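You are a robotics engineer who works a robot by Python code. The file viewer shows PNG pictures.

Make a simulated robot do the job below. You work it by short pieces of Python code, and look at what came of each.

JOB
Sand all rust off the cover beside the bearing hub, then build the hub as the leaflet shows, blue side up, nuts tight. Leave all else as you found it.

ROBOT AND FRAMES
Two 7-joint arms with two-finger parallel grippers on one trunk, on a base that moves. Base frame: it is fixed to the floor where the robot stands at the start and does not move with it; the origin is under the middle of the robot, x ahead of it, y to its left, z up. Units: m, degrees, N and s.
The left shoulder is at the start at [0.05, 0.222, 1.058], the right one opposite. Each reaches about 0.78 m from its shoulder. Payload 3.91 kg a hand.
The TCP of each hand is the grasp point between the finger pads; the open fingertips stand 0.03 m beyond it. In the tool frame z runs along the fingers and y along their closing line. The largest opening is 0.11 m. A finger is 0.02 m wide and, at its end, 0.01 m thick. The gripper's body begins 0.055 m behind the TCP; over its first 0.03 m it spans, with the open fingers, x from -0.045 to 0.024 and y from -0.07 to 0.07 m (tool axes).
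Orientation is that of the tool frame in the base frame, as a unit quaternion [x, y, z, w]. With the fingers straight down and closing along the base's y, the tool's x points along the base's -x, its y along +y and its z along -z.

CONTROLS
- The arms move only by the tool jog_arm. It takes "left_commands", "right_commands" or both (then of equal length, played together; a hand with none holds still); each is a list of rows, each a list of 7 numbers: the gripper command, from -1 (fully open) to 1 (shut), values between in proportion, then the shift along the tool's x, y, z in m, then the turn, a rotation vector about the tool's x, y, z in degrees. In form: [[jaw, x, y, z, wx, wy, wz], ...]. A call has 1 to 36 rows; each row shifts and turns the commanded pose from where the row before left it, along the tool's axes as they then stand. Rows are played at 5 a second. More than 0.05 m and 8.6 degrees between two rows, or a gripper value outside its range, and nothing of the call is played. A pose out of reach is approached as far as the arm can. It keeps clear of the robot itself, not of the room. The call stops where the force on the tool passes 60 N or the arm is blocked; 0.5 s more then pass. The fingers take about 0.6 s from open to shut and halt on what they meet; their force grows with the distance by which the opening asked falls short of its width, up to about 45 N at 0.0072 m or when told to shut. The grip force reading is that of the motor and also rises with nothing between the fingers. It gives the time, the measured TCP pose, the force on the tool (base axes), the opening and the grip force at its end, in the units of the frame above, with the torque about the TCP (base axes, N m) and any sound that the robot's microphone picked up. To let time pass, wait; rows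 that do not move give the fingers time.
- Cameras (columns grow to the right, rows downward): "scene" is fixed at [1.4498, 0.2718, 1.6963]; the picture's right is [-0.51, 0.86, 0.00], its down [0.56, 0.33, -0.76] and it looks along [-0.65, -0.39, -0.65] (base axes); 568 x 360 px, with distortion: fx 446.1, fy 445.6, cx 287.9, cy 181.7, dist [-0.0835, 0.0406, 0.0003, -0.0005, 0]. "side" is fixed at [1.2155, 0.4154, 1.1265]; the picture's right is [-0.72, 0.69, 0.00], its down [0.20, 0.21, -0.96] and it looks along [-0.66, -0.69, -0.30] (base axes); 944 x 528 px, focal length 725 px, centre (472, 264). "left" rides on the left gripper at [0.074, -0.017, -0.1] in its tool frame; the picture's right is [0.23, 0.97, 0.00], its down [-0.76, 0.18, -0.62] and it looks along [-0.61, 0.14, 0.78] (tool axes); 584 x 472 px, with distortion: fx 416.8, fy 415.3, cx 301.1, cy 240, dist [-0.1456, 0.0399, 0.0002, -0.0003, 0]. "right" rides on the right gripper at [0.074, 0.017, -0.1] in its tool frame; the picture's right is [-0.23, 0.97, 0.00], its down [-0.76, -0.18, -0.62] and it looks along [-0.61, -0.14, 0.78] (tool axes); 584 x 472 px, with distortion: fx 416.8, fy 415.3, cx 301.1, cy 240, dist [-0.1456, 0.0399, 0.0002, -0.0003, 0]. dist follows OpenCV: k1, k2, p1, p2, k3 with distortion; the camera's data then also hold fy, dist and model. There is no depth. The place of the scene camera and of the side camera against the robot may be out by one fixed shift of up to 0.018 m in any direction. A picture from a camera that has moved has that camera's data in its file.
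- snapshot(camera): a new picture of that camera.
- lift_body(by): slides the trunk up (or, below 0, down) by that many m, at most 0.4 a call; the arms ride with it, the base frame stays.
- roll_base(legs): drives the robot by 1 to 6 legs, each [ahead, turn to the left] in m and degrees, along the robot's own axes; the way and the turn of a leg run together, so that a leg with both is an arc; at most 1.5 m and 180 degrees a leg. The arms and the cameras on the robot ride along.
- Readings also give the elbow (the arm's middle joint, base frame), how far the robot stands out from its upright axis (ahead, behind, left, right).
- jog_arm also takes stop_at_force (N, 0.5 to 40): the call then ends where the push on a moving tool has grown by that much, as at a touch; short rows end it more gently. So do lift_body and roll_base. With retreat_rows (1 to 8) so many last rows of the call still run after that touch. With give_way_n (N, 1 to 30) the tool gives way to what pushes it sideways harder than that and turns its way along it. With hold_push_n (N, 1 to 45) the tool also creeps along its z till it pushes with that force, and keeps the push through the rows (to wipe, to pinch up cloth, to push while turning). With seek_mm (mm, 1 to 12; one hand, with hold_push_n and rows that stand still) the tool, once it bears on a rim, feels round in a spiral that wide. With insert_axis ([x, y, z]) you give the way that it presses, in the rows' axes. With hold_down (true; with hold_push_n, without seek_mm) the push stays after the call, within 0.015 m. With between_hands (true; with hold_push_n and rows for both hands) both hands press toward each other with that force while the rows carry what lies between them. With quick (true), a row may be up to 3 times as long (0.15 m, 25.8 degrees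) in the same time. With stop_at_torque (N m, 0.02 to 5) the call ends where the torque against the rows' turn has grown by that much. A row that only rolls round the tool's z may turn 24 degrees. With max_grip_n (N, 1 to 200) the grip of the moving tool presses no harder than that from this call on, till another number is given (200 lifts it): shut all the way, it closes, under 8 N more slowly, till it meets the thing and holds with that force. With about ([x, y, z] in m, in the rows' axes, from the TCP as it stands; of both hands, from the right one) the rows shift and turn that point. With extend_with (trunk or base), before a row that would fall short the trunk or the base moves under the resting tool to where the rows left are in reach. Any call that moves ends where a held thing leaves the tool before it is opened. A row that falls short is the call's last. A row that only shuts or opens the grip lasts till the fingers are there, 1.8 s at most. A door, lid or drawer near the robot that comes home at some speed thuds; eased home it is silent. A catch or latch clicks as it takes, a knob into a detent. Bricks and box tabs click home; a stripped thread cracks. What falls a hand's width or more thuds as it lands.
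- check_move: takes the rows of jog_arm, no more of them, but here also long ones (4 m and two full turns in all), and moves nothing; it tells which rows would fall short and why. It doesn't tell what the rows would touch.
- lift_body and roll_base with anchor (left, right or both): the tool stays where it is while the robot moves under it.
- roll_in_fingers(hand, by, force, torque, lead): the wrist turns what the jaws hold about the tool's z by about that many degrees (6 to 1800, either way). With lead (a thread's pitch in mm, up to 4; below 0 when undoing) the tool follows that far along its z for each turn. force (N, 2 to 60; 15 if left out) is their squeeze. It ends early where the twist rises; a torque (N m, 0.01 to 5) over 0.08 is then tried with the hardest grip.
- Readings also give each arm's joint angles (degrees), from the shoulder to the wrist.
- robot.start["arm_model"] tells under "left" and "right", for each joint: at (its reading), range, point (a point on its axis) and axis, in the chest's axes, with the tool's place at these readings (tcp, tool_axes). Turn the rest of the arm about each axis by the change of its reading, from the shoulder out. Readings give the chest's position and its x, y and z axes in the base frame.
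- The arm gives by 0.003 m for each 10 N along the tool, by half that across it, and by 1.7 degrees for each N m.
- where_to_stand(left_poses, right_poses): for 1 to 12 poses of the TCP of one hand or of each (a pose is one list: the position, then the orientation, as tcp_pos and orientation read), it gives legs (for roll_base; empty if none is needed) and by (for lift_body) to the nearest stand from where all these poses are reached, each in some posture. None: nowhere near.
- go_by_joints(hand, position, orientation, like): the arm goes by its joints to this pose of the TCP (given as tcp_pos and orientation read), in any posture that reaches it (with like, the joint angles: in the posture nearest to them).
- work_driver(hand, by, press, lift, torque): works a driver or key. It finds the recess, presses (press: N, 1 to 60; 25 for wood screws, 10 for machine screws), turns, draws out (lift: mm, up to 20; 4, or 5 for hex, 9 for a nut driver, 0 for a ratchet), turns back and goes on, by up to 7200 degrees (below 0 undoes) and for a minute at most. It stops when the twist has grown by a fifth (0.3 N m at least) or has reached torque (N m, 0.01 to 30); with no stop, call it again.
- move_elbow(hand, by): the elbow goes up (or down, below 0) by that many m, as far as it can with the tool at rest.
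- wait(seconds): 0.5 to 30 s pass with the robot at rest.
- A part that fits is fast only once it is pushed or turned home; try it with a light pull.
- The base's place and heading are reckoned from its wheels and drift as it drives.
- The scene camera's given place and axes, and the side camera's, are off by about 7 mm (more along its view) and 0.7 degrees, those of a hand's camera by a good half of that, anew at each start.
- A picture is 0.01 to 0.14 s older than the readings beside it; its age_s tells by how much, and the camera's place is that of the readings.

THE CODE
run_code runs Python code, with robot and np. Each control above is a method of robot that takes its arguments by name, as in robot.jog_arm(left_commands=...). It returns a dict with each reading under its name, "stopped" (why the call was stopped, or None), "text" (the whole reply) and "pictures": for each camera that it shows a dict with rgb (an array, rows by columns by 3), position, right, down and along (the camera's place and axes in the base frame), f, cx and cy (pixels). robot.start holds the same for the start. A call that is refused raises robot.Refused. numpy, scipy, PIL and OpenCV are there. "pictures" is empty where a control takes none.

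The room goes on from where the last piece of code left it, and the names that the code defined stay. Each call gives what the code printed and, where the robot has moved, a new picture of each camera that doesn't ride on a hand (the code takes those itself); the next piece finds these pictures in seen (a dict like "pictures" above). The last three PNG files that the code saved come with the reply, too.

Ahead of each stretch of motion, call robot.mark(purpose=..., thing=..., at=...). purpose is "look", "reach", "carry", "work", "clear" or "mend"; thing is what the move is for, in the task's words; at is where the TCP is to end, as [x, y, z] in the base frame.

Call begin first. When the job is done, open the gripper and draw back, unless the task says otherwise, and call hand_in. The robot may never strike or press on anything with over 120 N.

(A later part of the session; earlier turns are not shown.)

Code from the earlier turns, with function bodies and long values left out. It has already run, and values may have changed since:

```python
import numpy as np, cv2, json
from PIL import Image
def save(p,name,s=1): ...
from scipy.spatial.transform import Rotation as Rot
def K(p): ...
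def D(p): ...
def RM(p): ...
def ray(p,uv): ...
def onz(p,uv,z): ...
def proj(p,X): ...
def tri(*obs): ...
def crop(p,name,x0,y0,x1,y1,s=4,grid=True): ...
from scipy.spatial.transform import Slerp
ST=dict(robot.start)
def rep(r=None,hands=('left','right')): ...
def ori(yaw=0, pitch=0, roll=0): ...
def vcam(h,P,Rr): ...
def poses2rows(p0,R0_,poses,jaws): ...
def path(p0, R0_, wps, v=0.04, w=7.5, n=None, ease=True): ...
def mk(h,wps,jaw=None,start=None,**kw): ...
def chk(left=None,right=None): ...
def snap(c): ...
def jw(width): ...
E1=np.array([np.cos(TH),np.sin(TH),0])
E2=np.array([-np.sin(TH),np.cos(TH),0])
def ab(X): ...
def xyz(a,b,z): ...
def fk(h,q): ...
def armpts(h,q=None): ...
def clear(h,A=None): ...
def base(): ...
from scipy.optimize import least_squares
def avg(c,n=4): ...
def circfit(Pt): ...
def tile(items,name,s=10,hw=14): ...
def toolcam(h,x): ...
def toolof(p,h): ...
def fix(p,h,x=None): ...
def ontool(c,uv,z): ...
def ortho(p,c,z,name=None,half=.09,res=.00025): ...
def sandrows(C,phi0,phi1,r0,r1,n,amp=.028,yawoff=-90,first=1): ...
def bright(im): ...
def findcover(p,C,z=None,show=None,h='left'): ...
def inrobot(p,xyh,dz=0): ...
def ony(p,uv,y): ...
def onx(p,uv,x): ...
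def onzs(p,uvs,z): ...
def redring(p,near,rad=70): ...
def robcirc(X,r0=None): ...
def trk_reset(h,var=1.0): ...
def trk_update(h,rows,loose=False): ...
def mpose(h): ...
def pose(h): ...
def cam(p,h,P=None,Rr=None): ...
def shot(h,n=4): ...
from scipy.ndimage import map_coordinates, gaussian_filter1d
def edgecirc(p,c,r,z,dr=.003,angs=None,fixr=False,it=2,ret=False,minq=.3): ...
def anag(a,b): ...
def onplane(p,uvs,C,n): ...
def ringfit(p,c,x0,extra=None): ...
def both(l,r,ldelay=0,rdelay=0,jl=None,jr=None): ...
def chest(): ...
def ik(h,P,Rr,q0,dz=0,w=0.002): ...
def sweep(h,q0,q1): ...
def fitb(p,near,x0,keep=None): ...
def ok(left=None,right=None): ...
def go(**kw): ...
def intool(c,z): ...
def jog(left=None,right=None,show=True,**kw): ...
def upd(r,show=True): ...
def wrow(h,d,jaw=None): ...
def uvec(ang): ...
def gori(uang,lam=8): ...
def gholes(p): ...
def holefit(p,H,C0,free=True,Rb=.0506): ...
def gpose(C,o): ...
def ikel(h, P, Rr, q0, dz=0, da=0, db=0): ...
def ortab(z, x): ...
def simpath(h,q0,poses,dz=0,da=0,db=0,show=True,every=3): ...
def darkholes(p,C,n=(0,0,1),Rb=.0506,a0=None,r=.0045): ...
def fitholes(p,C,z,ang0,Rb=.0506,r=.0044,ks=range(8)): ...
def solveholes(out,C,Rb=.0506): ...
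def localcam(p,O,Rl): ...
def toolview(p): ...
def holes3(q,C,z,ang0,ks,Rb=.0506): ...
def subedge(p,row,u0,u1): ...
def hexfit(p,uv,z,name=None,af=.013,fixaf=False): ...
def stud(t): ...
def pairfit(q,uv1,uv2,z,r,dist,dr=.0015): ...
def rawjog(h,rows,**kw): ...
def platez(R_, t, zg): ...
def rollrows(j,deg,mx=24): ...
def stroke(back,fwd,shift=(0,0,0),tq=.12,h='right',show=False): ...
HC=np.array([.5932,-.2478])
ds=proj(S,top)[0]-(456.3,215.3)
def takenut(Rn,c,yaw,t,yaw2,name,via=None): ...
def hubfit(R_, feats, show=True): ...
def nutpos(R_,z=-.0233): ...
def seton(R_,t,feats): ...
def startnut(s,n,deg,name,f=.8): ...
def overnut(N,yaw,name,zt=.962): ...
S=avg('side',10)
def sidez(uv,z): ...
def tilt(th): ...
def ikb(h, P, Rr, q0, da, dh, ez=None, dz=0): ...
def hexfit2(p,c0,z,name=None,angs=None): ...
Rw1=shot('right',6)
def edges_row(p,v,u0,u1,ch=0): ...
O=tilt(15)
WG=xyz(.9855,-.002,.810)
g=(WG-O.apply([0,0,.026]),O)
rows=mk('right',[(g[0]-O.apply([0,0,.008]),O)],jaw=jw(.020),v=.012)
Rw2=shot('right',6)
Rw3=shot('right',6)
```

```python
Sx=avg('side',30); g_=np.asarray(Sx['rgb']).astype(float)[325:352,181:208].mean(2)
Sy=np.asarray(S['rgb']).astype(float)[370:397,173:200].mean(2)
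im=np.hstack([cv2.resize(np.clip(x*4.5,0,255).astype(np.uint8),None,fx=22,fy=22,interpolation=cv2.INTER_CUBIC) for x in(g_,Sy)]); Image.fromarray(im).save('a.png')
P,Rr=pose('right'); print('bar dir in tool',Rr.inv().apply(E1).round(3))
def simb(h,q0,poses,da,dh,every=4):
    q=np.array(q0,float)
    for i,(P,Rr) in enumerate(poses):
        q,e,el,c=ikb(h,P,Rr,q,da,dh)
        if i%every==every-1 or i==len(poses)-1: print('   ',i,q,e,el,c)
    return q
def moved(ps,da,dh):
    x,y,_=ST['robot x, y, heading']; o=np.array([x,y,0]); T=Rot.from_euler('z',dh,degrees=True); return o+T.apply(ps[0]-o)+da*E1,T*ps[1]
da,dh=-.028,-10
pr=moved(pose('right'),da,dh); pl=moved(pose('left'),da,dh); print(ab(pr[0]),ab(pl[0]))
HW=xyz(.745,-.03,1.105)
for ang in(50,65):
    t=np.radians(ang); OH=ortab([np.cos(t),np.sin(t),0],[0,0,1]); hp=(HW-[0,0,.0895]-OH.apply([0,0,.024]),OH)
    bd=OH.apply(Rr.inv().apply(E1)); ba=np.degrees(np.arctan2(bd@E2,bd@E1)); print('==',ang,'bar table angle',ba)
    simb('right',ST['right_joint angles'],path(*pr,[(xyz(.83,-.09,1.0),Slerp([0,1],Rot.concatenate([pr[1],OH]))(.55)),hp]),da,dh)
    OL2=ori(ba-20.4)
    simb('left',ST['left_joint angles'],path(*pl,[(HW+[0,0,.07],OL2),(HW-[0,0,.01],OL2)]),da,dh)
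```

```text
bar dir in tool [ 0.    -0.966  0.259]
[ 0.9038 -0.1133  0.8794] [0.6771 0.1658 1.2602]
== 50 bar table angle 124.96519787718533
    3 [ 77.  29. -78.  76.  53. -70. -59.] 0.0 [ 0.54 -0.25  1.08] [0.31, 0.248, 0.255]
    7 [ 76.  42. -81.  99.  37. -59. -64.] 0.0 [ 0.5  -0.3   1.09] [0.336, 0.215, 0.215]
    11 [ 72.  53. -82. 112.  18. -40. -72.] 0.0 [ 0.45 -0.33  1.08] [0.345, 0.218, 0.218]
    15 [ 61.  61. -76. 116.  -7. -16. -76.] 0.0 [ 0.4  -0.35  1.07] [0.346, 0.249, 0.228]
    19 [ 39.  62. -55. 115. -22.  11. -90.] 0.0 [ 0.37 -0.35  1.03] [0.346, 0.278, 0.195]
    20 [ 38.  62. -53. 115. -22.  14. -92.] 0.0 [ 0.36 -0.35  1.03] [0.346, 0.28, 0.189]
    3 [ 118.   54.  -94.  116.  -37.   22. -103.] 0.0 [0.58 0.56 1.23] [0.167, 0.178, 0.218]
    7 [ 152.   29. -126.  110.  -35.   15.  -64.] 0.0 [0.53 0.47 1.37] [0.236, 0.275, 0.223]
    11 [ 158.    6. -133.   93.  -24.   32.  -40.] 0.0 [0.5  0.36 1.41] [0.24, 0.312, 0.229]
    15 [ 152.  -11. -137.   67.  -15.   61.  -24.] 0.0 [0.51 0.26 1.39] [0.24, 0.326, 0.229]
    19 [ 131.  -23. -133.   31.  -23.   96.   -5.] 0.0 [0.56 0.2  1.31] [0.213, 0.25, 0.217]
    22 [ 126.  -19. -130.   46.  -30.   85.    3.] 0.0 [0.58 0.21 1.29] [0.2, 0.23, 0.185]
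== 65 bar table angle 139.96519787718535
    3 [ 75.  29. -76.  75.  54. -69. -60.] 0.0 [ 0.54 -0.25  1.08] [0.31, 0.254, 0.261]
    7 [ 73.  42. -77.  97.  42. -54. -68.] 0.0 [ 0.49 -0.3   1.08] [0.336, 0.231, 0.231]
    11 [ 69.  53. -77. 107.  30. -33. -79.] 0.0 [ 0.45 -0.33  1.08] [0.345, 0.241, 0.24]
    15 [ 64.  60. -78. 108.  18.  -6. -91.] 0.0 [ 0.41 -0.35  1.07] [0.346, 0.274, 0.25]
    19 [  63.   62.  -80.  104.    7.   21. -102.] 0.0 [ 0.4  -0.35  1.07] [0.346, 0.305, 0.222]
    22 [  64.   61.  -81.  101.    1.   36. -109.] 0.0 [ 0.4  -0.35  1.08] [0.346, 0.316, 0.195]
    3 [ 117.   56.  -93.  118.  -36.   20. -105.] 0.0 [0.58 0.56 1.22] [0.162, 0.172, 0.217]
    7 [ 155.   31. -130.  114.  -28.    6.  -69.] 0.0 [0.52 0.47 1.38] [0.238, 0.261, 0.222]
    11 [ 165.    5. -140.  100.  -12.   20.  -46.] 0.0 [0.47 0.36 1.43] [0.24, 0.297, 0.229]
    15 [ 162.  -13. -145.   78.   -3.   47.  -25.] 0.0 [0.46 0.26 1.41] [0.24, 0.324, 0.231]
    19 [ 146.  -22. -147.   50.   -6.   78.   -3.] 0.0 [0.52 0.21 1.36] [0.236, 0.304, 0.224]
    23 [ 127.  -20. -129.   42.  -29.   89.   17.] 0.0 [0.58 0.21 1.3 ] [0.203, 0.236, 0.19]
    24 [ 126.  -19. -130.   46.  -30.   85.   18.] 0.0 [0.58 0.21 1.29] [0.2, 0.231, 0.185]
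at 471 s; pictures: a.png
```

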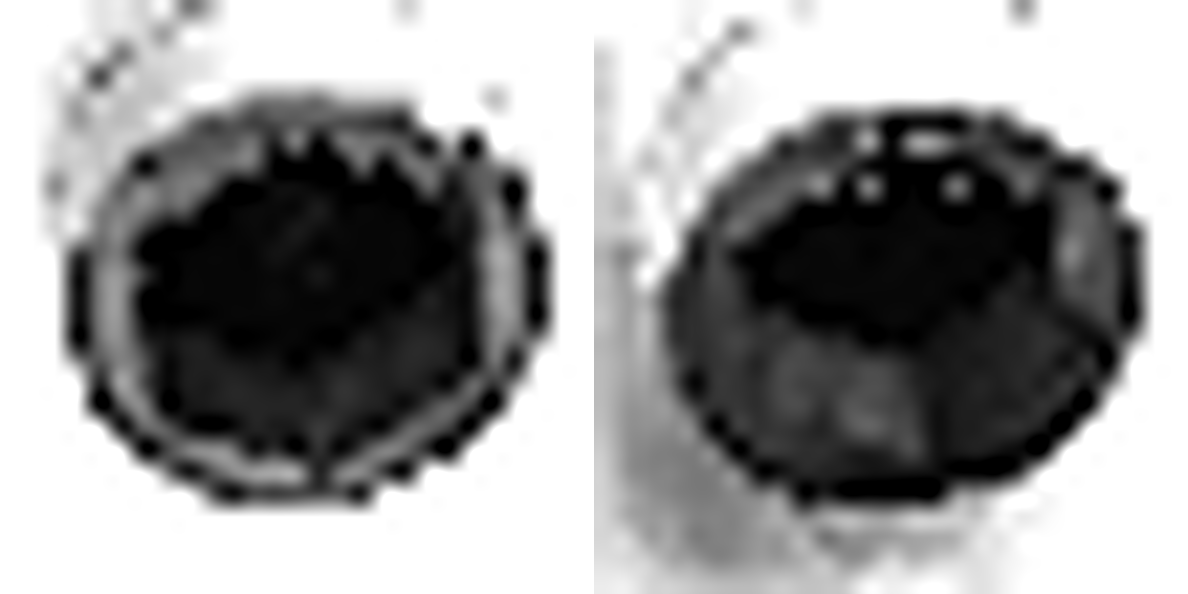

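```python
r=robot.roll_base(legs=[[-.028,-10]]); upd(r); trk_reset('left'); trk_reset('right'); print(base(),clear('left'),clear('right'))
pr=pose('right'); pl=pose('left'); BD=np.array([0,-.966,.259])
HW=xyz(.725,.0,1.105); t=np.radians(70); OH=ortab([np.cos(t),np.sin(t),0],[0,0,1]); hp=(HW-[0,0,.0895]-OH.apply([0,0,.024]),OH)
bd=OH.apply(BD); ba=np.degrees(np.arctan2(bd@E2,bd@E1))-180; OL2=ori(ba-20.4); print(ba)
wr=[(xyz(.83,-.09,1.0),Slerp([0,1],Rot.concatenate([pr[1],OH]))(.55)),hp]
ps=path(*pr,wr,v=.03,w=7.5)
pts=np.array([[-.106,0,.024],*( np.array([.0895,0,.024])+s*BD*.07 for s in(-1,1))])
for p_,o_ in ps[::3]: print([ab(p_+o_.apply(x)).round(2) for x in pts])
print(simpath('right',ST['right_joint angles'],ps,every=5))
wl=[(HW+[0,0,.058],OL2)]
print(simpath('left',ST['left_joint angles'],path(*pl,wl),every=4))
rr=mk('right',wr,v=.03,w=7.5); ll=mk('left',wl,jaw=jw(.04),v=.03,w=7)
print(len(rr),len(ll)); B_=both(ll,rr,ldelay=max(0,len(rr)-len(ll)+1)); chk(**B_)
```

```text
t 472.8 stopped: None
  left [0.6933, -0.0806, 1.2597] [-0.188, -0.681, 0.682, 0.189] F [0.0, 0.3, -0.8] T [-0.01, 0.0, -0.02] w 0.0639 g 0.1 J [88.2, 61.2, -64.3, 113.2, -17.2, 42.7, -145.9] elb [0.7423, 0.345, 1.1461]
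  right [0.8085, -0.4207, 0.8789] [-0.492, 0.861, -0.111, 0.067] F [-0.8, -0.8, -2.3] T [0.09, -0.02, 0.0] w 0.0104 g 45.4 J [75.8, 13.7, -73.8, 43.3, 64.4, -75.2, -60.6] elb [0.4783, -0.3673, 1.0754]
  extra {'stops so far': 1}
(array([0.2895, 0.1487]), -9.600000000000001) [0.11, 0.11, 0.212] [0.258, 0.248, 0.316]
-35.00891367665869
[array([ 0.92, -0.01,  0.86]), array([ 0.83, -0.19,  0.86]), array([ 0.97, -0.21,  0.87])]
[array([ 0.89, -0.01,  0.9 ]), array([ 0.85, -0.21,  0.9 ]), array([ 0.98, -0.19,  0.94])]
[array([ 0.85, -0.01,  0.92]), array([ 0.87, -0.22,  0.94]), array([ 0.97, -0.16,  1.  ])]
[array([ 0.82, -0.01,  0.93]), array([ 0.88, -0.21,  0.98]), array([ 0.95, -0.11,  1.06])]
[array([ 0.79, -0.02,  0.92]), array([ 0.88, -0.19,  1.01]), array([ 0.9 , -0.07,  1.09])]
[array([ 0.77, -0.02,  0.92]), array([ 0.87, -0.15,  1.04]), array([ 0.84, -0.03,  1.11])]
[array([ 0.75, -0.02,  0.91]), array([ 0.84, -0.1 ,  1.08]), array([0.76, 0.01, 1.12])]
[array([ 0.73, -0.  ,  0.91]), array([ 0.79, -0.05,  1.1 ]), array([0.68, 0.04, 1.11])]
    4 [ 74.  33. -76.  82.  52. -64. -63.] 0.0 elb [ 0.53 -0.27  1.08] [0.32, 0.254, 0.256]
    9 [ 71.  49. -77. 103.  38. -41. -75.] 0.0 elb [ 0.47 -0.32  1.08] [0.342, 0.241, 0.241]
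    14 [ 67.  59. -81. 108.  25.  -7. -91.] 0.0 elb [ 0.42 -0.35  1.08] [0.345, 0.273, 0.253]
    19 [  67.   61.  -85.  105.   10.   24. -105.] 0.0 elb [ 0.41 -0.35  1.08] [0.345, 0.295, 0.201]
    22 [  68.   60.  -86.  104.    3.   36. -111.] 0.0 elb [ 0.41 -0.35  1.08] [0.345, 0.293, 0.162]
(array([  67.6,   60.1,  -86.2,  104.4,    2.6,   35.9, -111.2]), array([0.269, 0.239, 0.162]), np.float64(36.400000000000006), 0)
    3 [ 104.   48.  -76.  102.  -34.   58. -136.] 0.0 elb [0.62 0.53 1.2 ] [0.132, 0.14, 0.192]
    7 [ 115.   28.  -86.   86.  -46.   76. -134.] 0.0 elb [0.64 0.44 1.26] [0.167, 0.202, 0.175]
    11 [ 121.    3.  -95.   64.  -54.   93. -140.] 0.0 elb [0.63 0.31 1.3 ] [0.188, 0.236, 0.174]
    13 [ 122.   -7.  -98.   53.  -57.   99. -145.] 0.0 elb [0.61 0.26 1.3 ] [0.192, 0.234, 0.179]
(array([ 121.9,   -7.3,  -98.4,   53.1,  -57.3,   99.3, -144.7]), array([0.111, 0.113, 0.172]), np.float64(15.7), 0)
23 15
every row is in reach
at 473 s; pictures: scene, side
```

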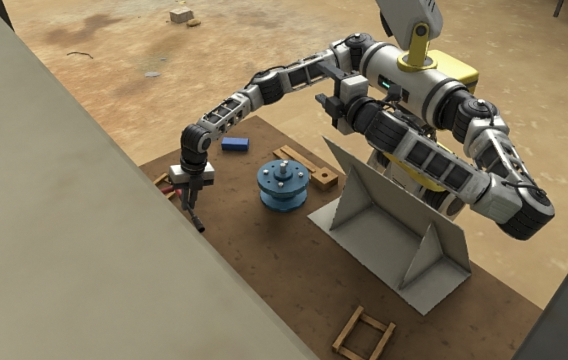

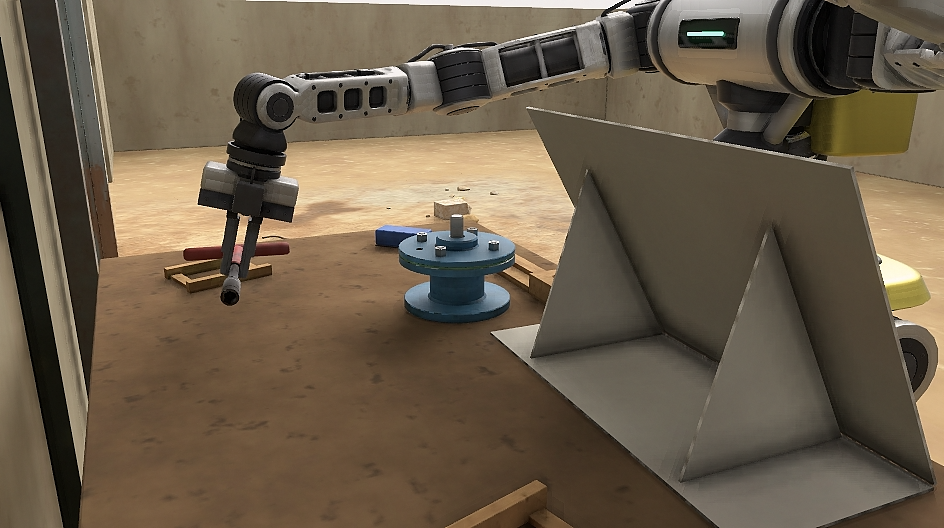

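```python
robot.mark(purpose='carry',thing='socket wrench (to the left hand)',at=[float(v) for v in hp[0]])
r=jog(**B_); print(clear('left'),clear('right'))
Lw=shot('left',6); save(bright(Lw['rgb']),'b.png',2); S=avg('side',8); crop(S,'a.png',290,0,530,280,4); Rw4=shot('right',6); save(bright(Rw4['rgb']),'c.png',1)
```

```text
t 478.0 stopped: None
  left [0.6809, -0.2539, 1.1626] [0.464, 0.886, -0.001, -0.001] F [0.4, -0.5, -0.3] T [-0.01, 0.01, 0.0] w 0.0403 g 0.0 J [121.5, -7.4, -97.7, 52.7, -58.1, 99.8, -144.7] elb [0.6673, 0.0315, 1.2937]
  right [0.6612, -0.2705, 1.0145] [0.642, 0.298, 0.642, -0.296] F [0.4, -0.1, -2.2] T [-0.05, 0.03, 0.0] w 0.0104 g 45.3 J [67.7, 60.4, -86.2, 104.7, 2.6, 35.8, -111.3] elb [0.2649, -0.4724, 1.0793]
  extra {"left joints allow a turn about the tool's z of": [30.0, -300.0], "right joints allow a turn about the tool's z of": [320.0, -110.0], 'stops so far': 1}
  trk left [ 0.6803 -0.2533  1.1628] [5.534e+01 2.000e-02 8.000e-02]
  trk right [ 0.6625 -0.2707  1.015 ] [ 65.19  89.92 -65.19]
[0.191, 0.231, 0.178] [0.346, 0.294, 0.161]
at 478 s; pictures: scene, side, b.png, a.png, c.png
```

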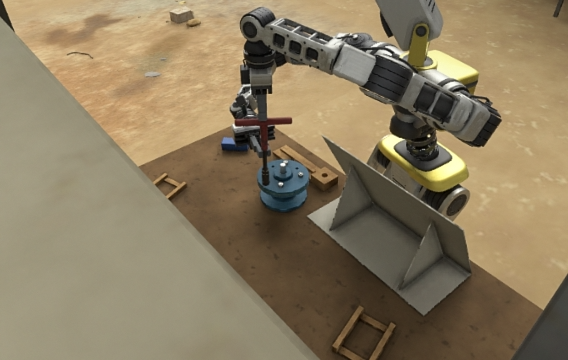

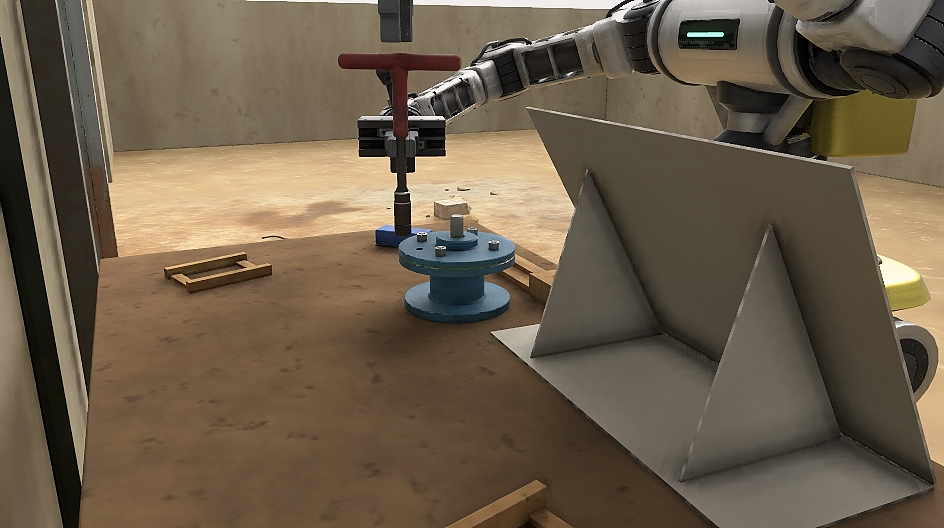

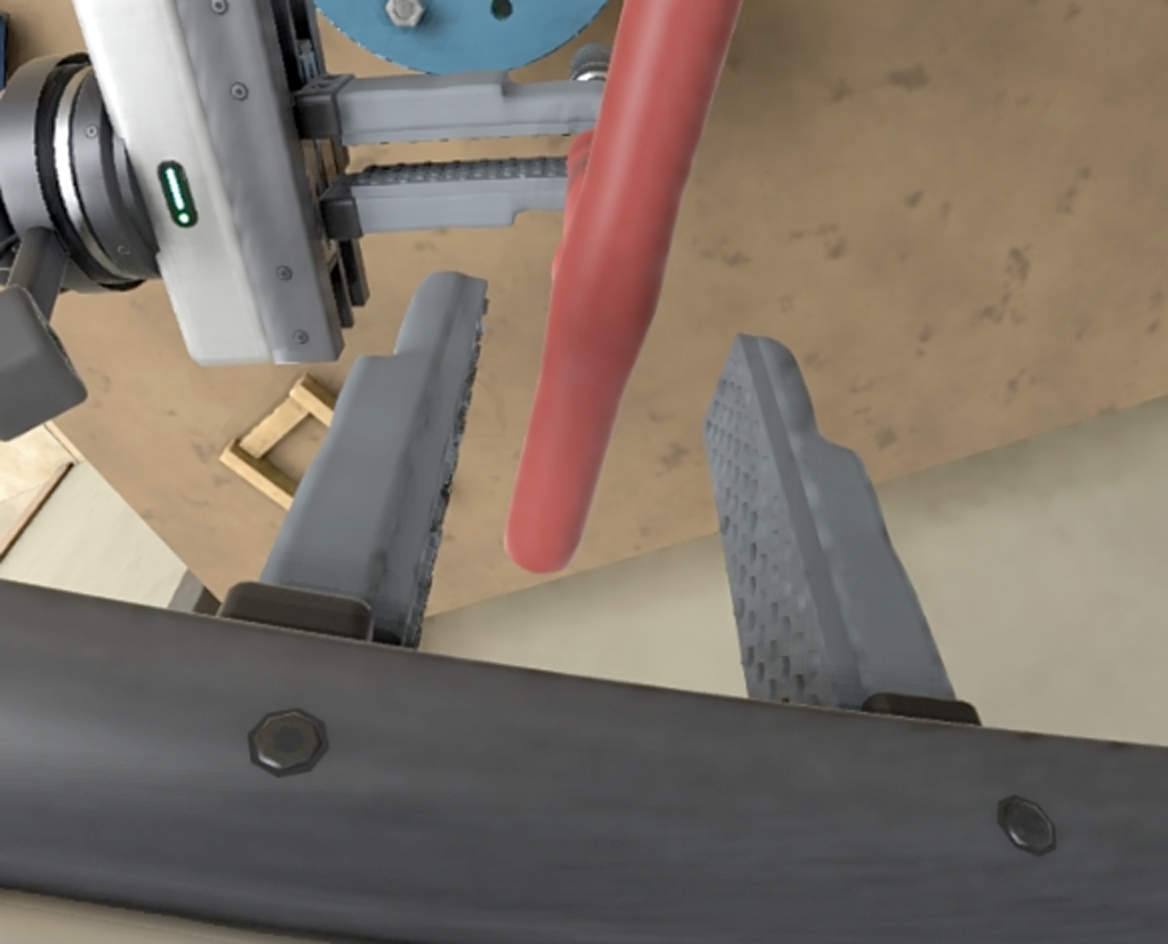

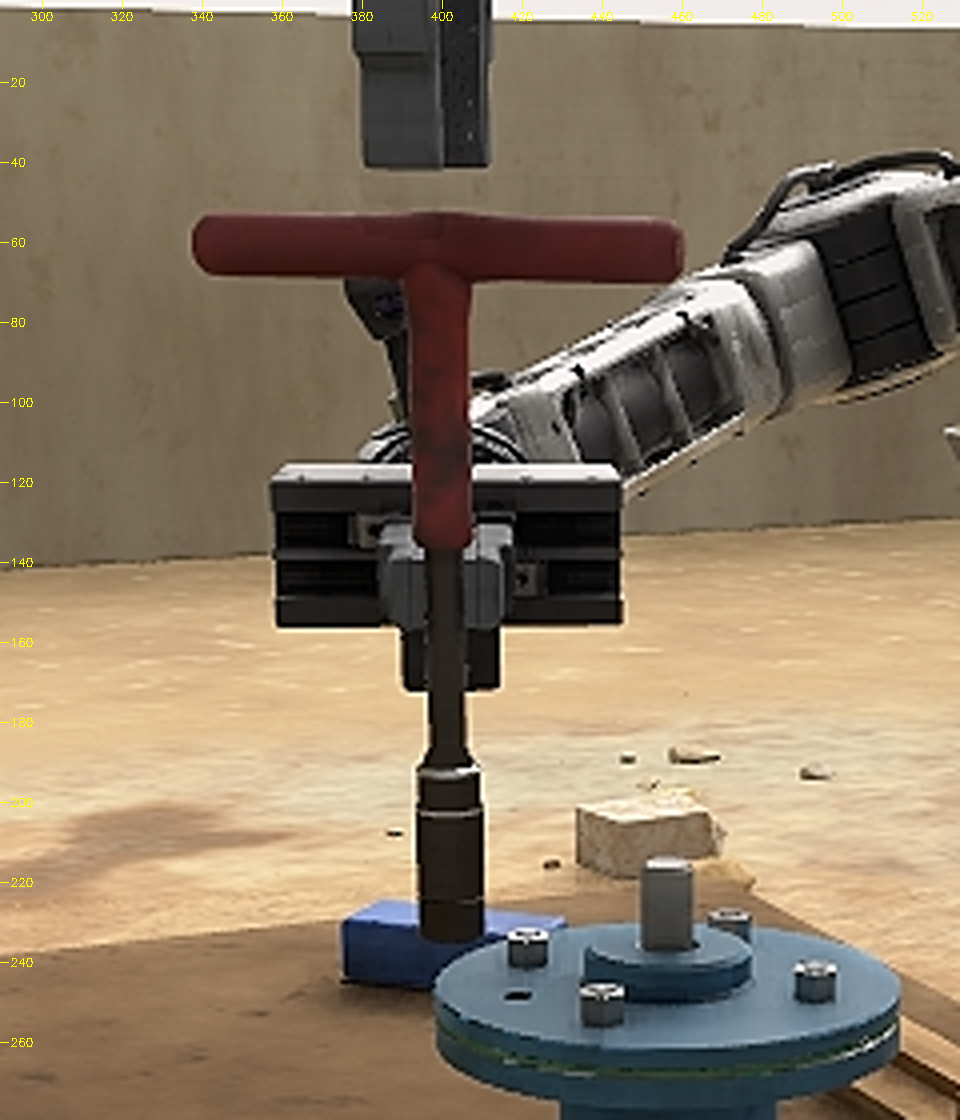

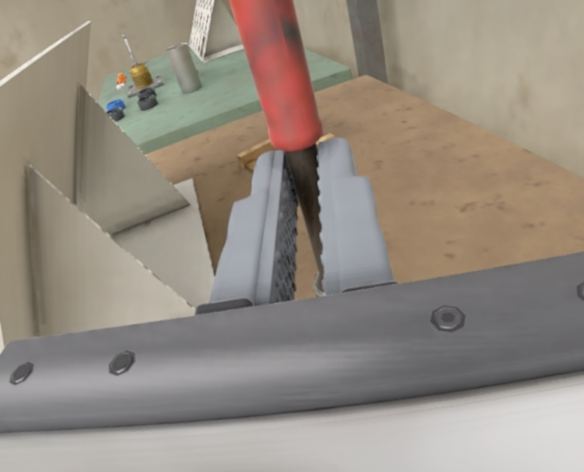

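```python
def rededges(p,v):
    g=np.asarray(p['rgb']).astype(float)[v-1:v+2].mean(0); s=(g[:,0]-g[:,1])/(g[:,0]+g[:,1]+10); idx=np.where(s>.24)[0]; i,j=idx.min(),idx.max()
    return i-(s[i]-.24)/(s[i]-s[i-1]),j+(s[j]-.24)/(s[j]-s[j+1])
q=toolview(Lw)
def cylaxis(q,v,z):
    a,b=rededges(q,v); d=ray(q,(a,v))+ray(q,(b,v)); o=np.array(q['position']); X=o+d*(z-o[2])/d[2]; ang=np.arccos(ray(q,(a,v))@ray(q,(b,v))); return X.round(4),round(np.linalg.norm(X-o)*np.sin(ang/2)*2,4),round(a,1),round(b,1)
for v in(5,30,55,215,240,262): print(v,cylaxis(q,v,-.053))
print('far end',onz(q,(270,280),-.053))
g_=np.asarray(S['rgb']).astype(float)
for v in(80,100,120,170,180,205,228): print(v,round((subedge(S,v,388,399)+subedge(S,v,402,415))/2,2))
for v in(20,30,38): print('fingers',v,subedge(S,v,375,385),subedge(S,v,408,416))
ds2=ds
Pl,Rl=pose('left'); Pr,Rr=pose('right')
for nm,X in(('ltip',Pl+Rl.apply([0,0,.03])),('grip',Pr+Rr.apply([0,0,.024])),('bar',Pr+Rr.apply([.0895,0,.024])),('sock',Pr+Rr.apply([-.106,0,.024]))): print(nm,(proj(S,X)[0]-ds).round(1))
```

```text
5 (array([-0.0513,  0.0005, -0.053 ]), np.float64(0.0178), np.float64(310.4), np.float64(367.6))
30 (array([-0.0434,  0.0005, -0.053 ]), np.float64(0.0174), np.float64(305.2), np.float64(359.6))
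55 (array([-0.0352,  0.0005, -0.053 ]), np.float64(0.0172), np.float64(299.9), np.float64(352.0))
215 (array([ 0.0322,  0.0001, -0.053 ]), np.float64(0.0169), np.float64(263.5), np.float64(303.9))
240 (array([ 0.0461,  0.    , -0.053 ]), np.float64(0.0169), np.float64(257.9), np.float64(296.4))
262 (array([ 0.0596,  0.0001, -0.053 ]), np.float64(0.0168), np.float64(253.3), np.float64(289.9))
far end [ 0.07122657  0.00138214 -0.053     ]
80 398.52
100 402.55
120 399.91
170 402.36
180 401.3
205 402.03
228 402.41
fingers 20 379.5973857314679 411.44541089869483
fingers 30 379.52944597655807 411.5898100258913
fingers 38 380.26380801813247 412.2944323011276
ltip [395.8  39.6]
grip [400.6 145.3]
bar [398.7  65.9]
sock [402.7 233.2]
at 478 s; pictures: none, as the robot has not moved
```

```python
Pl,Rl=pose('left'); tg=Pl+Rl.apply([.0023,.0003,.063])
robot.mark(purpose='reach',thing='socket wrench (T-bar)',at=[float(v) for v in tg])
r=go(left=mk('left',[(tg,Rl)],jaw=jw(.032),v=.016))
r=jog(left=[[1,0,0,0,0,0,0]]*2,max_grip_n=200); print(r['right_contact_force'],r['right_ft_torque'])
Lw=shot('left',6); save(bright(Lw['rgb']),'b.png',2); S=avg('side',8); crop(S,'a.png',290,0,530,280,4)
```

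```text
t 479.5 stopped: None
  left [0.6797, -0.2508, 1.1002] [0.464, 0.886, -0.001, -0.001] F [0.3, 0.3, 0.5] T [0.0, -0.05, -0.02] w 0.0322 g 0.1 J [116.3, -3.8, -99.9, 63.5, -61.5, 91.8, -139.9] elb [0.6903, 0.0387, 1.2701]
  extra {"left joints allow a turn about the tool's z of": [30.0, -280.0], 'stops so far': 1}
  trk left [ 0.6793 -0.2511  1.0999] [5.532e+01 3.000e-02 1.100e-01]
t 480.2 stopped: None
  left [0.6797, -0.2509, 1.1002] [0.464, 0.886, -0.002, -0.001] F [-0.9, 0.4, 1.0] T [-0.04, 0.11, 0.01] w 0.0172 g 45.5 J [116.2, -3.7, -99.8, 63.5, -61.4, 91.8, -140.0] elb [0.6903, 0.0387, 1.2701]
  extra {'left_mean force': [-0.27, 0.09, 0.51], 'right_mean force': [0.2, 0.26, -3.0], "left joints allow a turn about the tool's z of": [30.0, -280.0], 'stops so far': 1}
  trk left [ 0.6794 -0.2511  1.1   ] [5.531e+01 2.000e-02 1.500e-01]
[0.8, 0.8, -2.3] [0.01, -0.02, -0.03]
at 480 s; pictures: scene, side, b.png, a.png
```

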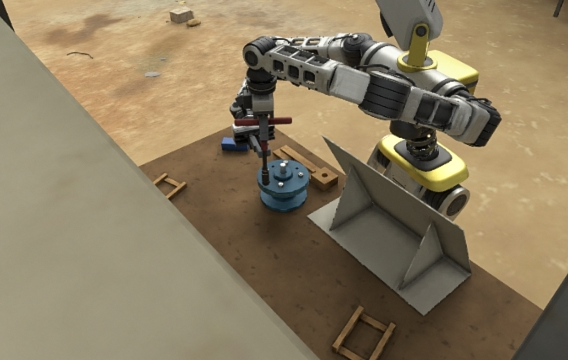

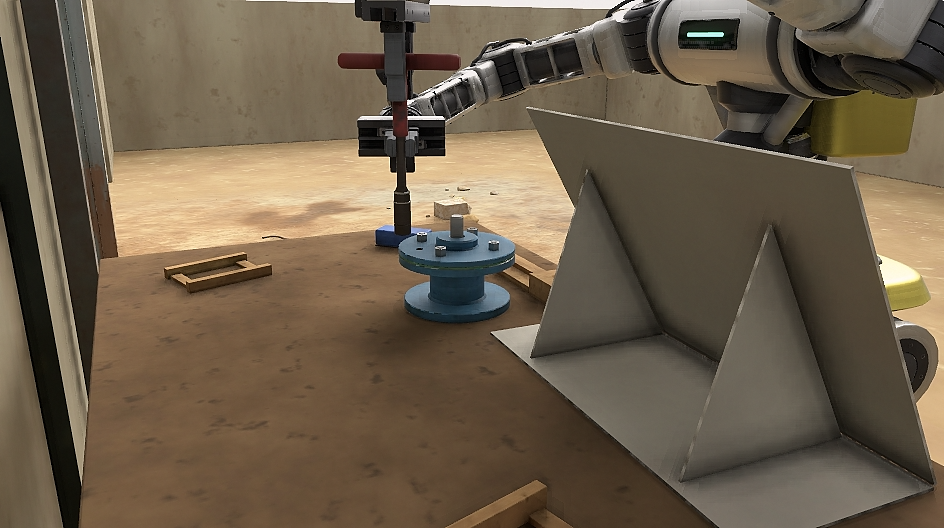

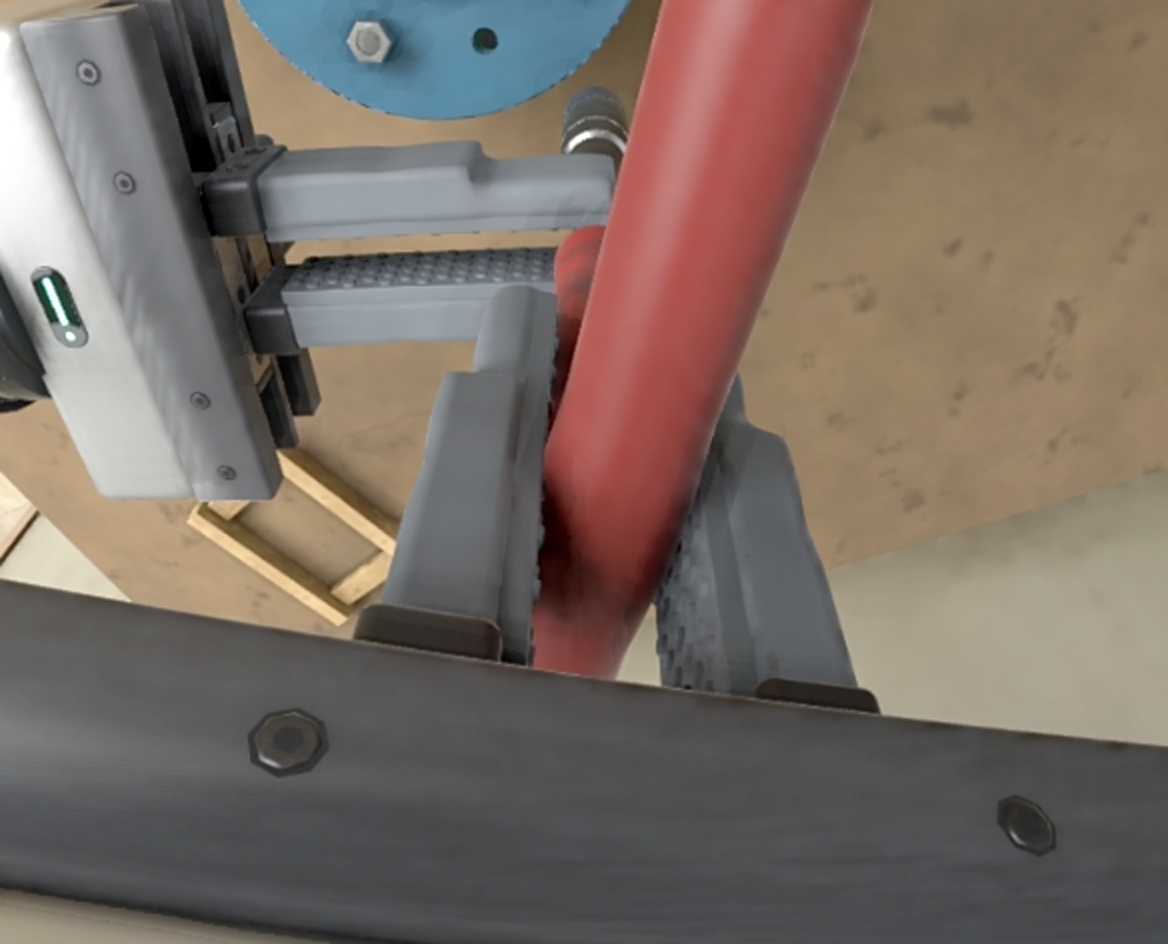

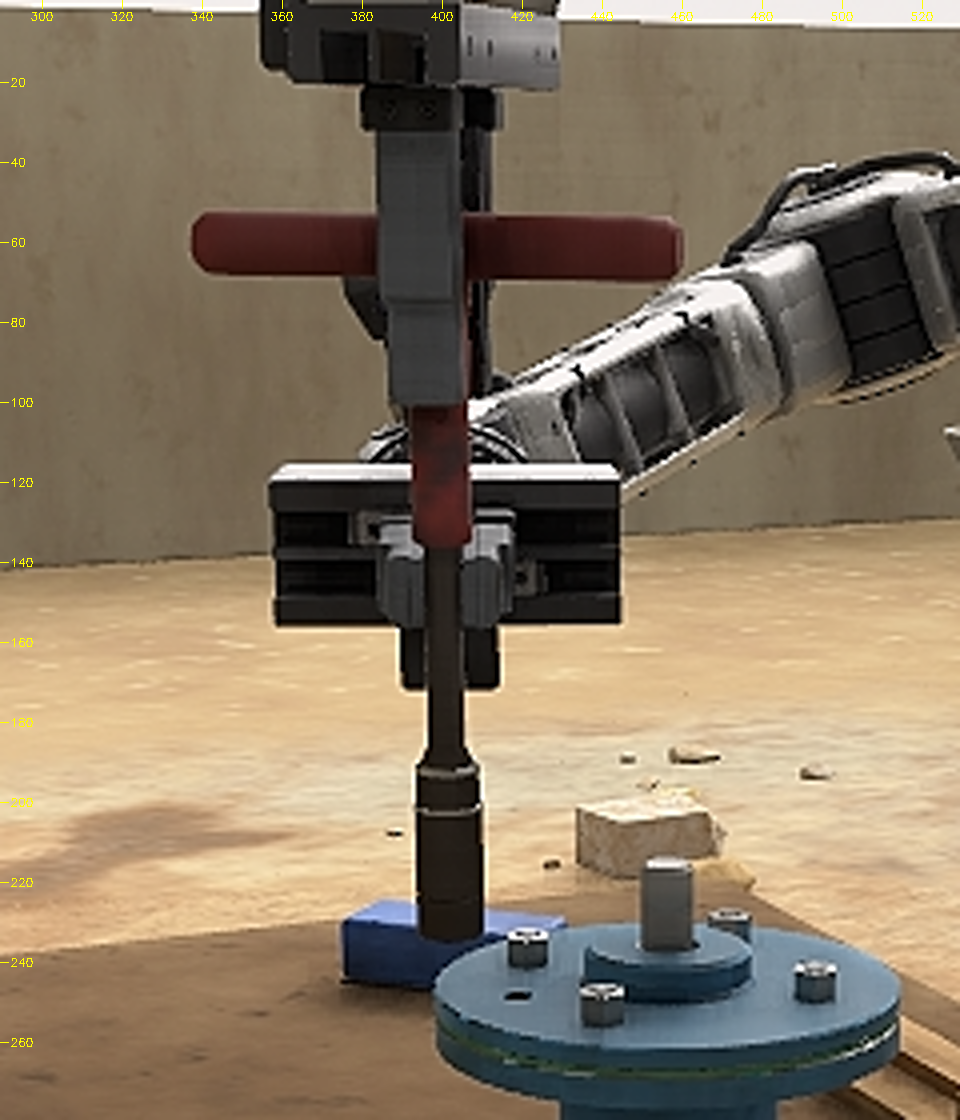

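```python
RH=pose('right'); LH=pose('left'); Lw0=Lw
Pr,Rr=RH; tg=Pr+Rr.apply([0,0,-.15])
robot.mark(purpose='clear',thing='socket wrench (right hand lets go)',at=[float(v) for v in tg])
rows=[[jw(.03),0,0,0,0,0,0]]*2+mk('right',[(tg,Rr)],jaw=jw(.03),v=.03)
for x in rows[4:]: x[0]=jw(.10)
r=go(right=rows); print(r['left_contact_force'],r['left_ft_torque'],r['left_gripper_width'])
Lw=shot('left',6); save(bright(Lw['rgb']),'b.png',2); Rw4=shot('right',6); save(bright(Rw4['rgb']),'c.png',2); S=avg('side',8); crop(S,'a.png',370,180,530,280,6)
```

```text
t 482.6 stopped: None
  right [0.5647, -0.3862, 1.0165] [0.641, 0.299, 0.642, -0.297] F [-0.8, -0.2, -0.8] T [0.03, 0.01, -0.03] w 0.0993 g 0.0 J [67.4, 78.0, -87.6, 97.1, 3.4, 61.3, -111.9] elb [0.1795, -0.467, 1.1124]
  extra {"right joints allow a turn about the tool's z of": [290.0, -60.0], 'stops so far': 1}
  trk right [ 0.5651 -0.3855  1.0156] [ 50.73  89.89 -79.57]
[0.0, -0.3, 0.4] [-0.01, -0.01, -0.02] 0.0172
at 483 s; pictures: scene, side, b.png, c.png, a.png
```

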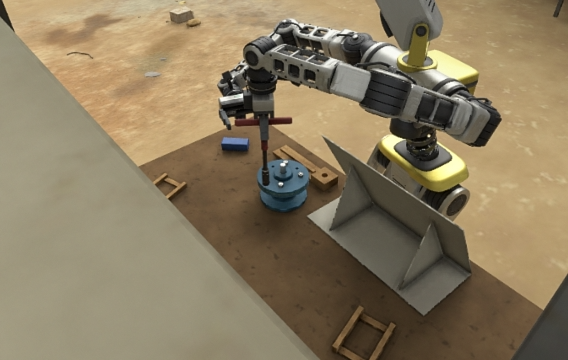

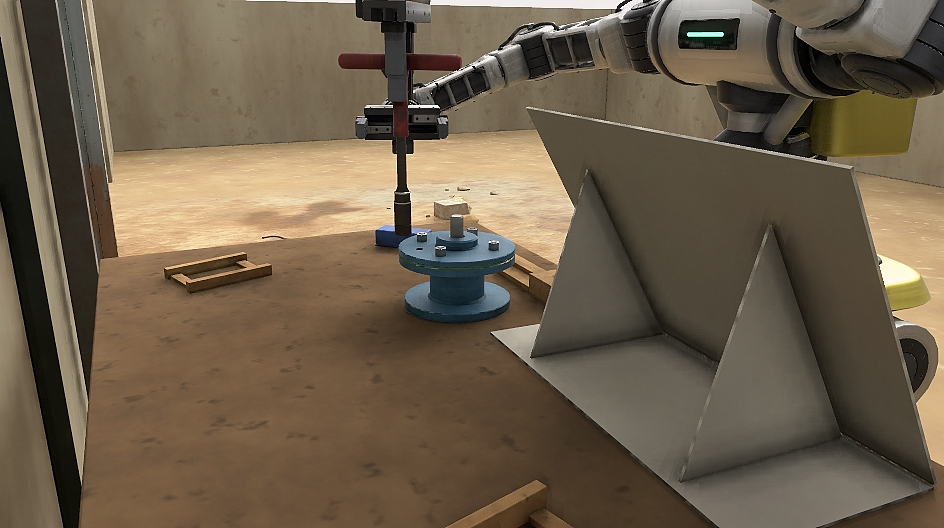

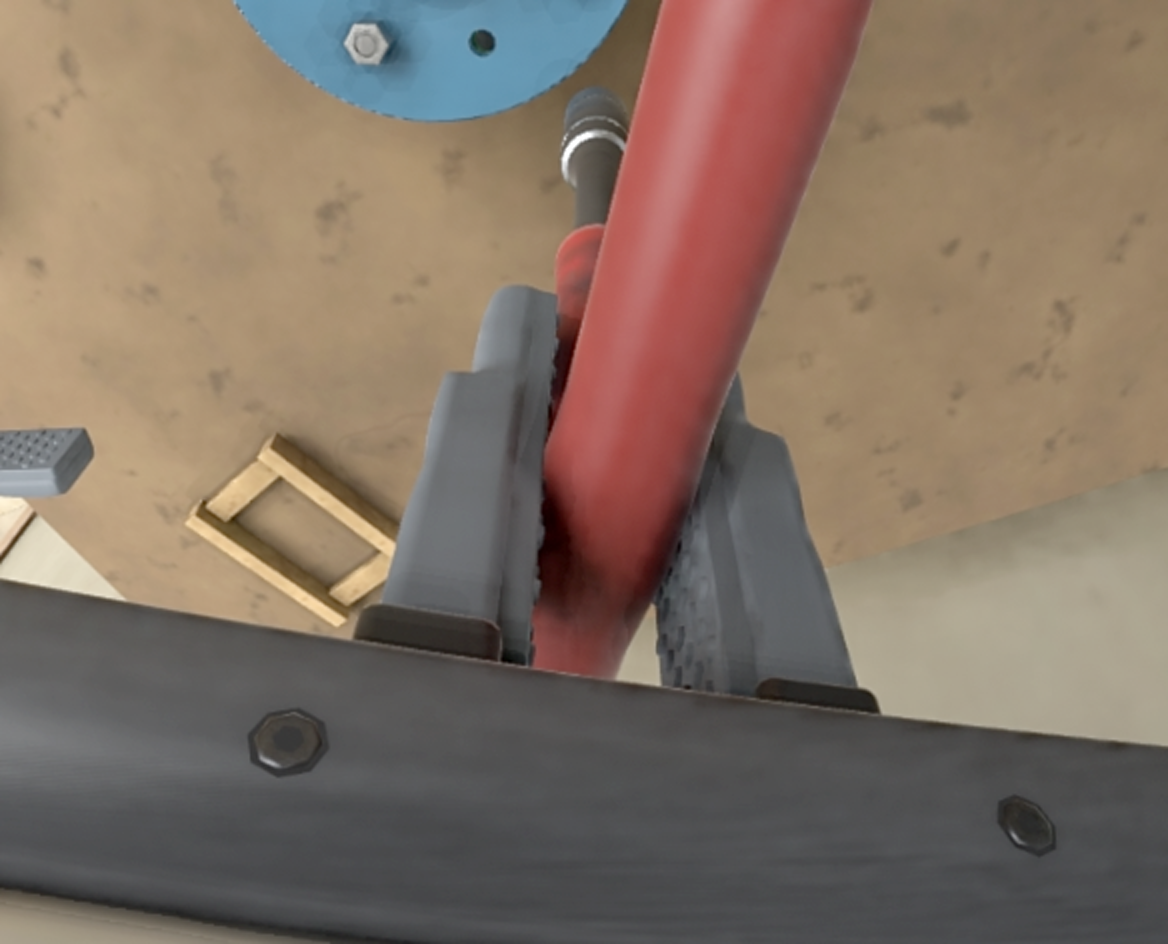

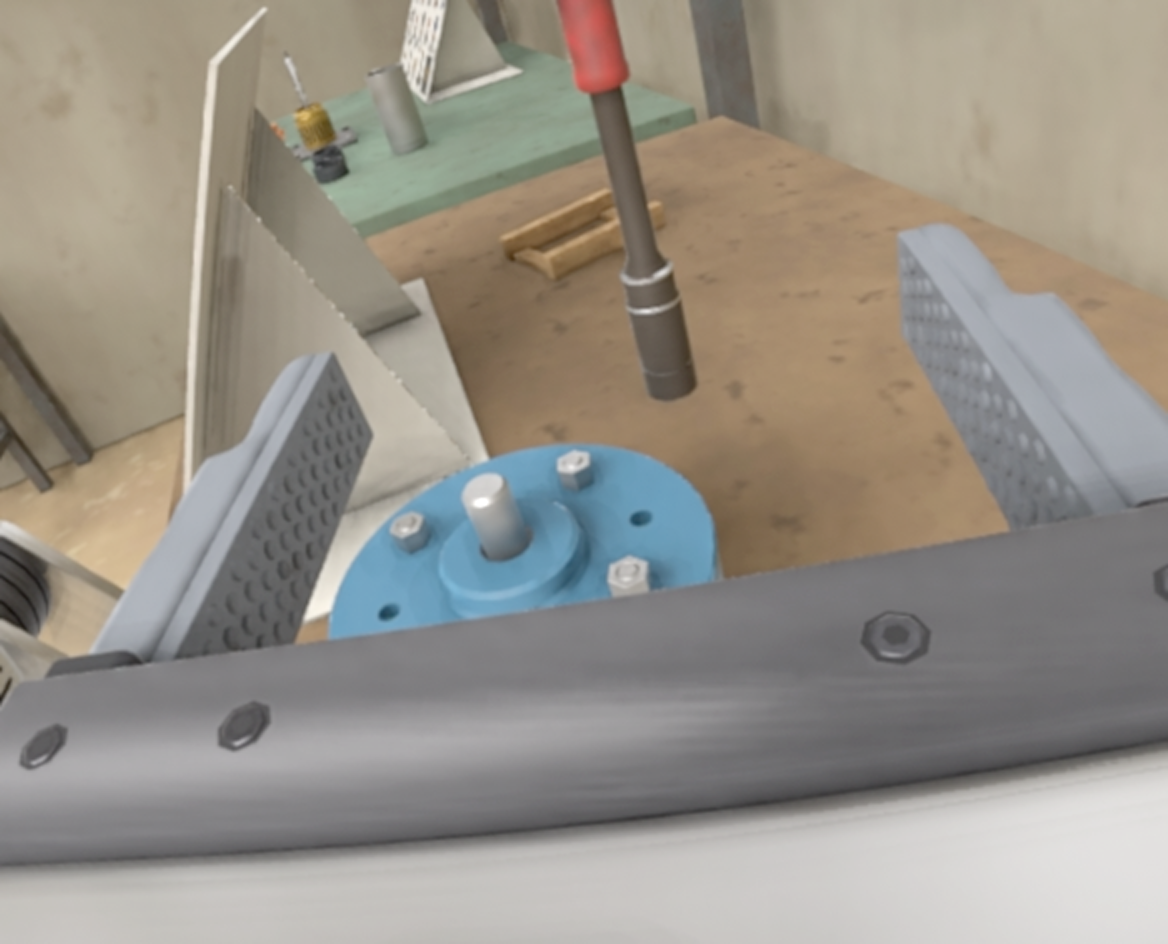

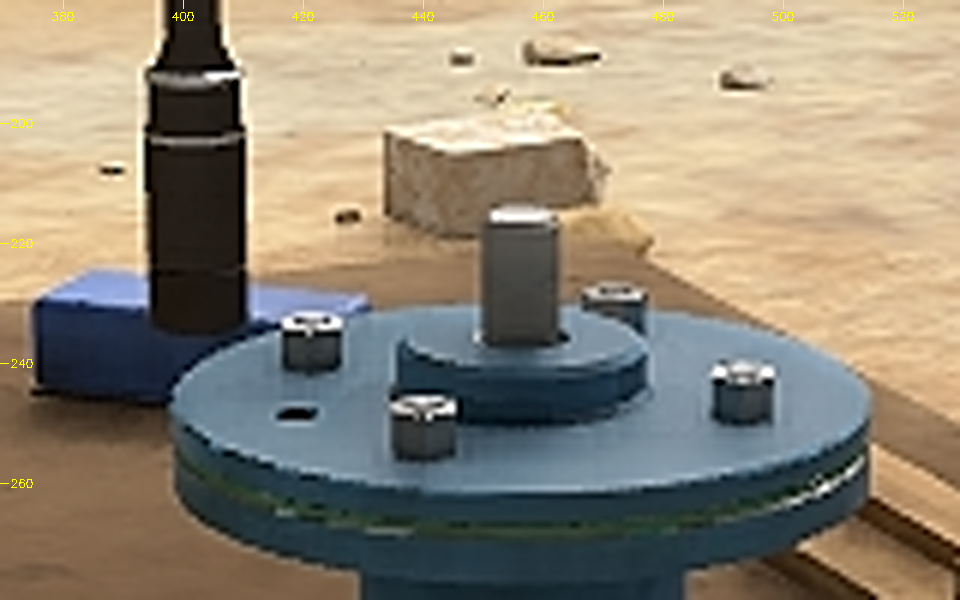

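```python
ZP=.8786
def shiftcam(p,obs):
    # move the camera so that known hub points fall on their pixels
    def mkc(x):
        q=dict(p); q['position']=np.array(p['position'])+x; return q
    s=least_squares(lambda x:np.r_[np.concatenate([proj(mkc(x),X)[0]-uv for X,uv in obs]),x*20],np.zeros(3),x_scale=.001); print('cam shift',s.x.round(4),'res',np.abs(s.fun[:-3]).max().round(2)); return s.x
def nt(t,h=.0105): return np.r_[stud(t),ZP+h]
tile([(S,(440,246.5)),(S,(421.4,233.1)),(S,(472,228)),(S,(493.2,241.2)),(S,(456.3,215.3)),(Rw4,(287,230.3)),(Rw4,(204.3,262.7)),(Rw4,(314.3,284.7)),(Rw4,(243,244)),(Rw4,(320.5,259))],'a.png',hw=12,s=11)
xs=shiftcam(S,[(nt(43),(440,246.5)),(nt(313),(421.4,233.1)),(nt(223),(472,228)),(nt(133),(493.2,241.2)),(np.r_[HC,.9185],(456.3,215.3))])
xr=shiftcam(Rw4,[(nt(43,.0114),(287,230.3)),(nt(133,.0114),(204.3,262.7)),(nt(313,.0114),(314.3,284.7)),(np.r_[HC,.9185],(243,244)),(nt(358,0),(320.5,259)),(nt(178,0),(194.5,305.7))])
CS=dict(S); CS['position']=np.array(S['position'])+xs; CR=dict(Rw4); CR['position']=np.array(Rw4['position'])+xr
def socketfit(views,X0,r=.0095,hs=(.016,.020,.024,.028,.032),bottom=True,show=True):
    X=np.array(X0,float)
    for it in range(4):
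        data=[]
        for p in views:
            im=np.asarray(p['rgb']).astype(float); d=np.array(p['position'])[:2]-X[:2]; a0=np.arctan2(d[1],d[0])
            L_=[(a0+s*np.pi/2,h,np.array([np.cos(a0+s*np.pi/2),np.sin(a0+s*np.pi/2),0])) for s in(-1,1) for h in hs]
            if bottom: L_+=[(a0+np.radians(x),0.0003,np.array([0,0,-1.])) for x in(-25,-12,0,12,25)]
            for a,h,nrm in L_:
                off=np.array([r*np.cos(a),r*np.sin(a),h]); uv=proj(p,X+off)[0]; n2=proj(p,X+off+nrm*.001)[0]-uv; n2/=np.linalg.norm(n2)
                w=(4 if it==0 else 2); tt=np.linspace(-w,w,41); q=uv+tt[:,None]*n2
                if q[:,1].max()>im.shape[0]-2: continue
                pr=np.stack([map_coordinates(im[...,j],[q[:,1],q[:,0]],order=3) for j in range(3)],-1); g=np.linalg.norm(np.gradient(pr,axis=0),axis=1)
                if g.max()*20/w<12: continue
                data.append((p,off,n2,q[g.argmax()]))
        s=least_squares(lambda x:np.array([(proj(p,x+off)[0]-uv)@n2 for p,off,n2,uv in data]+[(x[2]-X0[2])*(1 if bottom else 1000)]),X,loss='soft_l1',f_scale=.4,x_scale=.001); X=s.x
    if show: print('socket',X.round(4),'n',len(data),'rms',np.sqrt((s.fun**2).mean()).round(2))
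    return X
def views(n=6):
    a=dict(CS); a['rgb']=avg('side',n)['rgb']; b=dict(CR); b['rgb']=avg('right',n)['rgb']; return [a,b]
X0,res=tri((CS,(402.5,232.5)),(CR,(335.5,191))); print(X0,res)
X=socketfit([CS,CR],X0); Pl,Rl=pose('left'); print('socket in hub frame minus left tcp',(X-Pl).round(4),'tool',Rl.inv().apply(X-Pl).round(4))
q=toolview(Lw); print('left cam: socket',edgecirc(q,onz(q,(298,59),-.19),.0095,-.19,dr=.003,angs=np.arange(110,260,5.),fixr=True,it=3))
h=hexfit2(Lw,onz(Lw,(183,22),.888),.888); print('nut313 by left cam',h,stud(313).round(4))
```

```text
cam shift [-0.0095  0.0054  0.0073] res 0.58
cam shift [-0.0018 -0.0024  0.0023] res 1.71
[ 0.6815 -0.2486  0.9111] [array([-0.3,  0. ]), array([-0.5,  0.1])]
socket [ 0.6811 -0.2492  0.9093] n 30 rms 0.52
socket in hub frame minus left tcp [ 0.0016  0.0019 -0.1907] tool [0.0005 0.0029 0.1907]
left cam: socket (array([ 0.00341, -0.00237]), 0.0095, 28, 30)
nut313 by left cam (array([ 0.6116, -0.2997]), np.float64(13.3), np.float64(0.013), 89) [ 0.6126 -0.2945]
at 483 s; pictures: a.png
```

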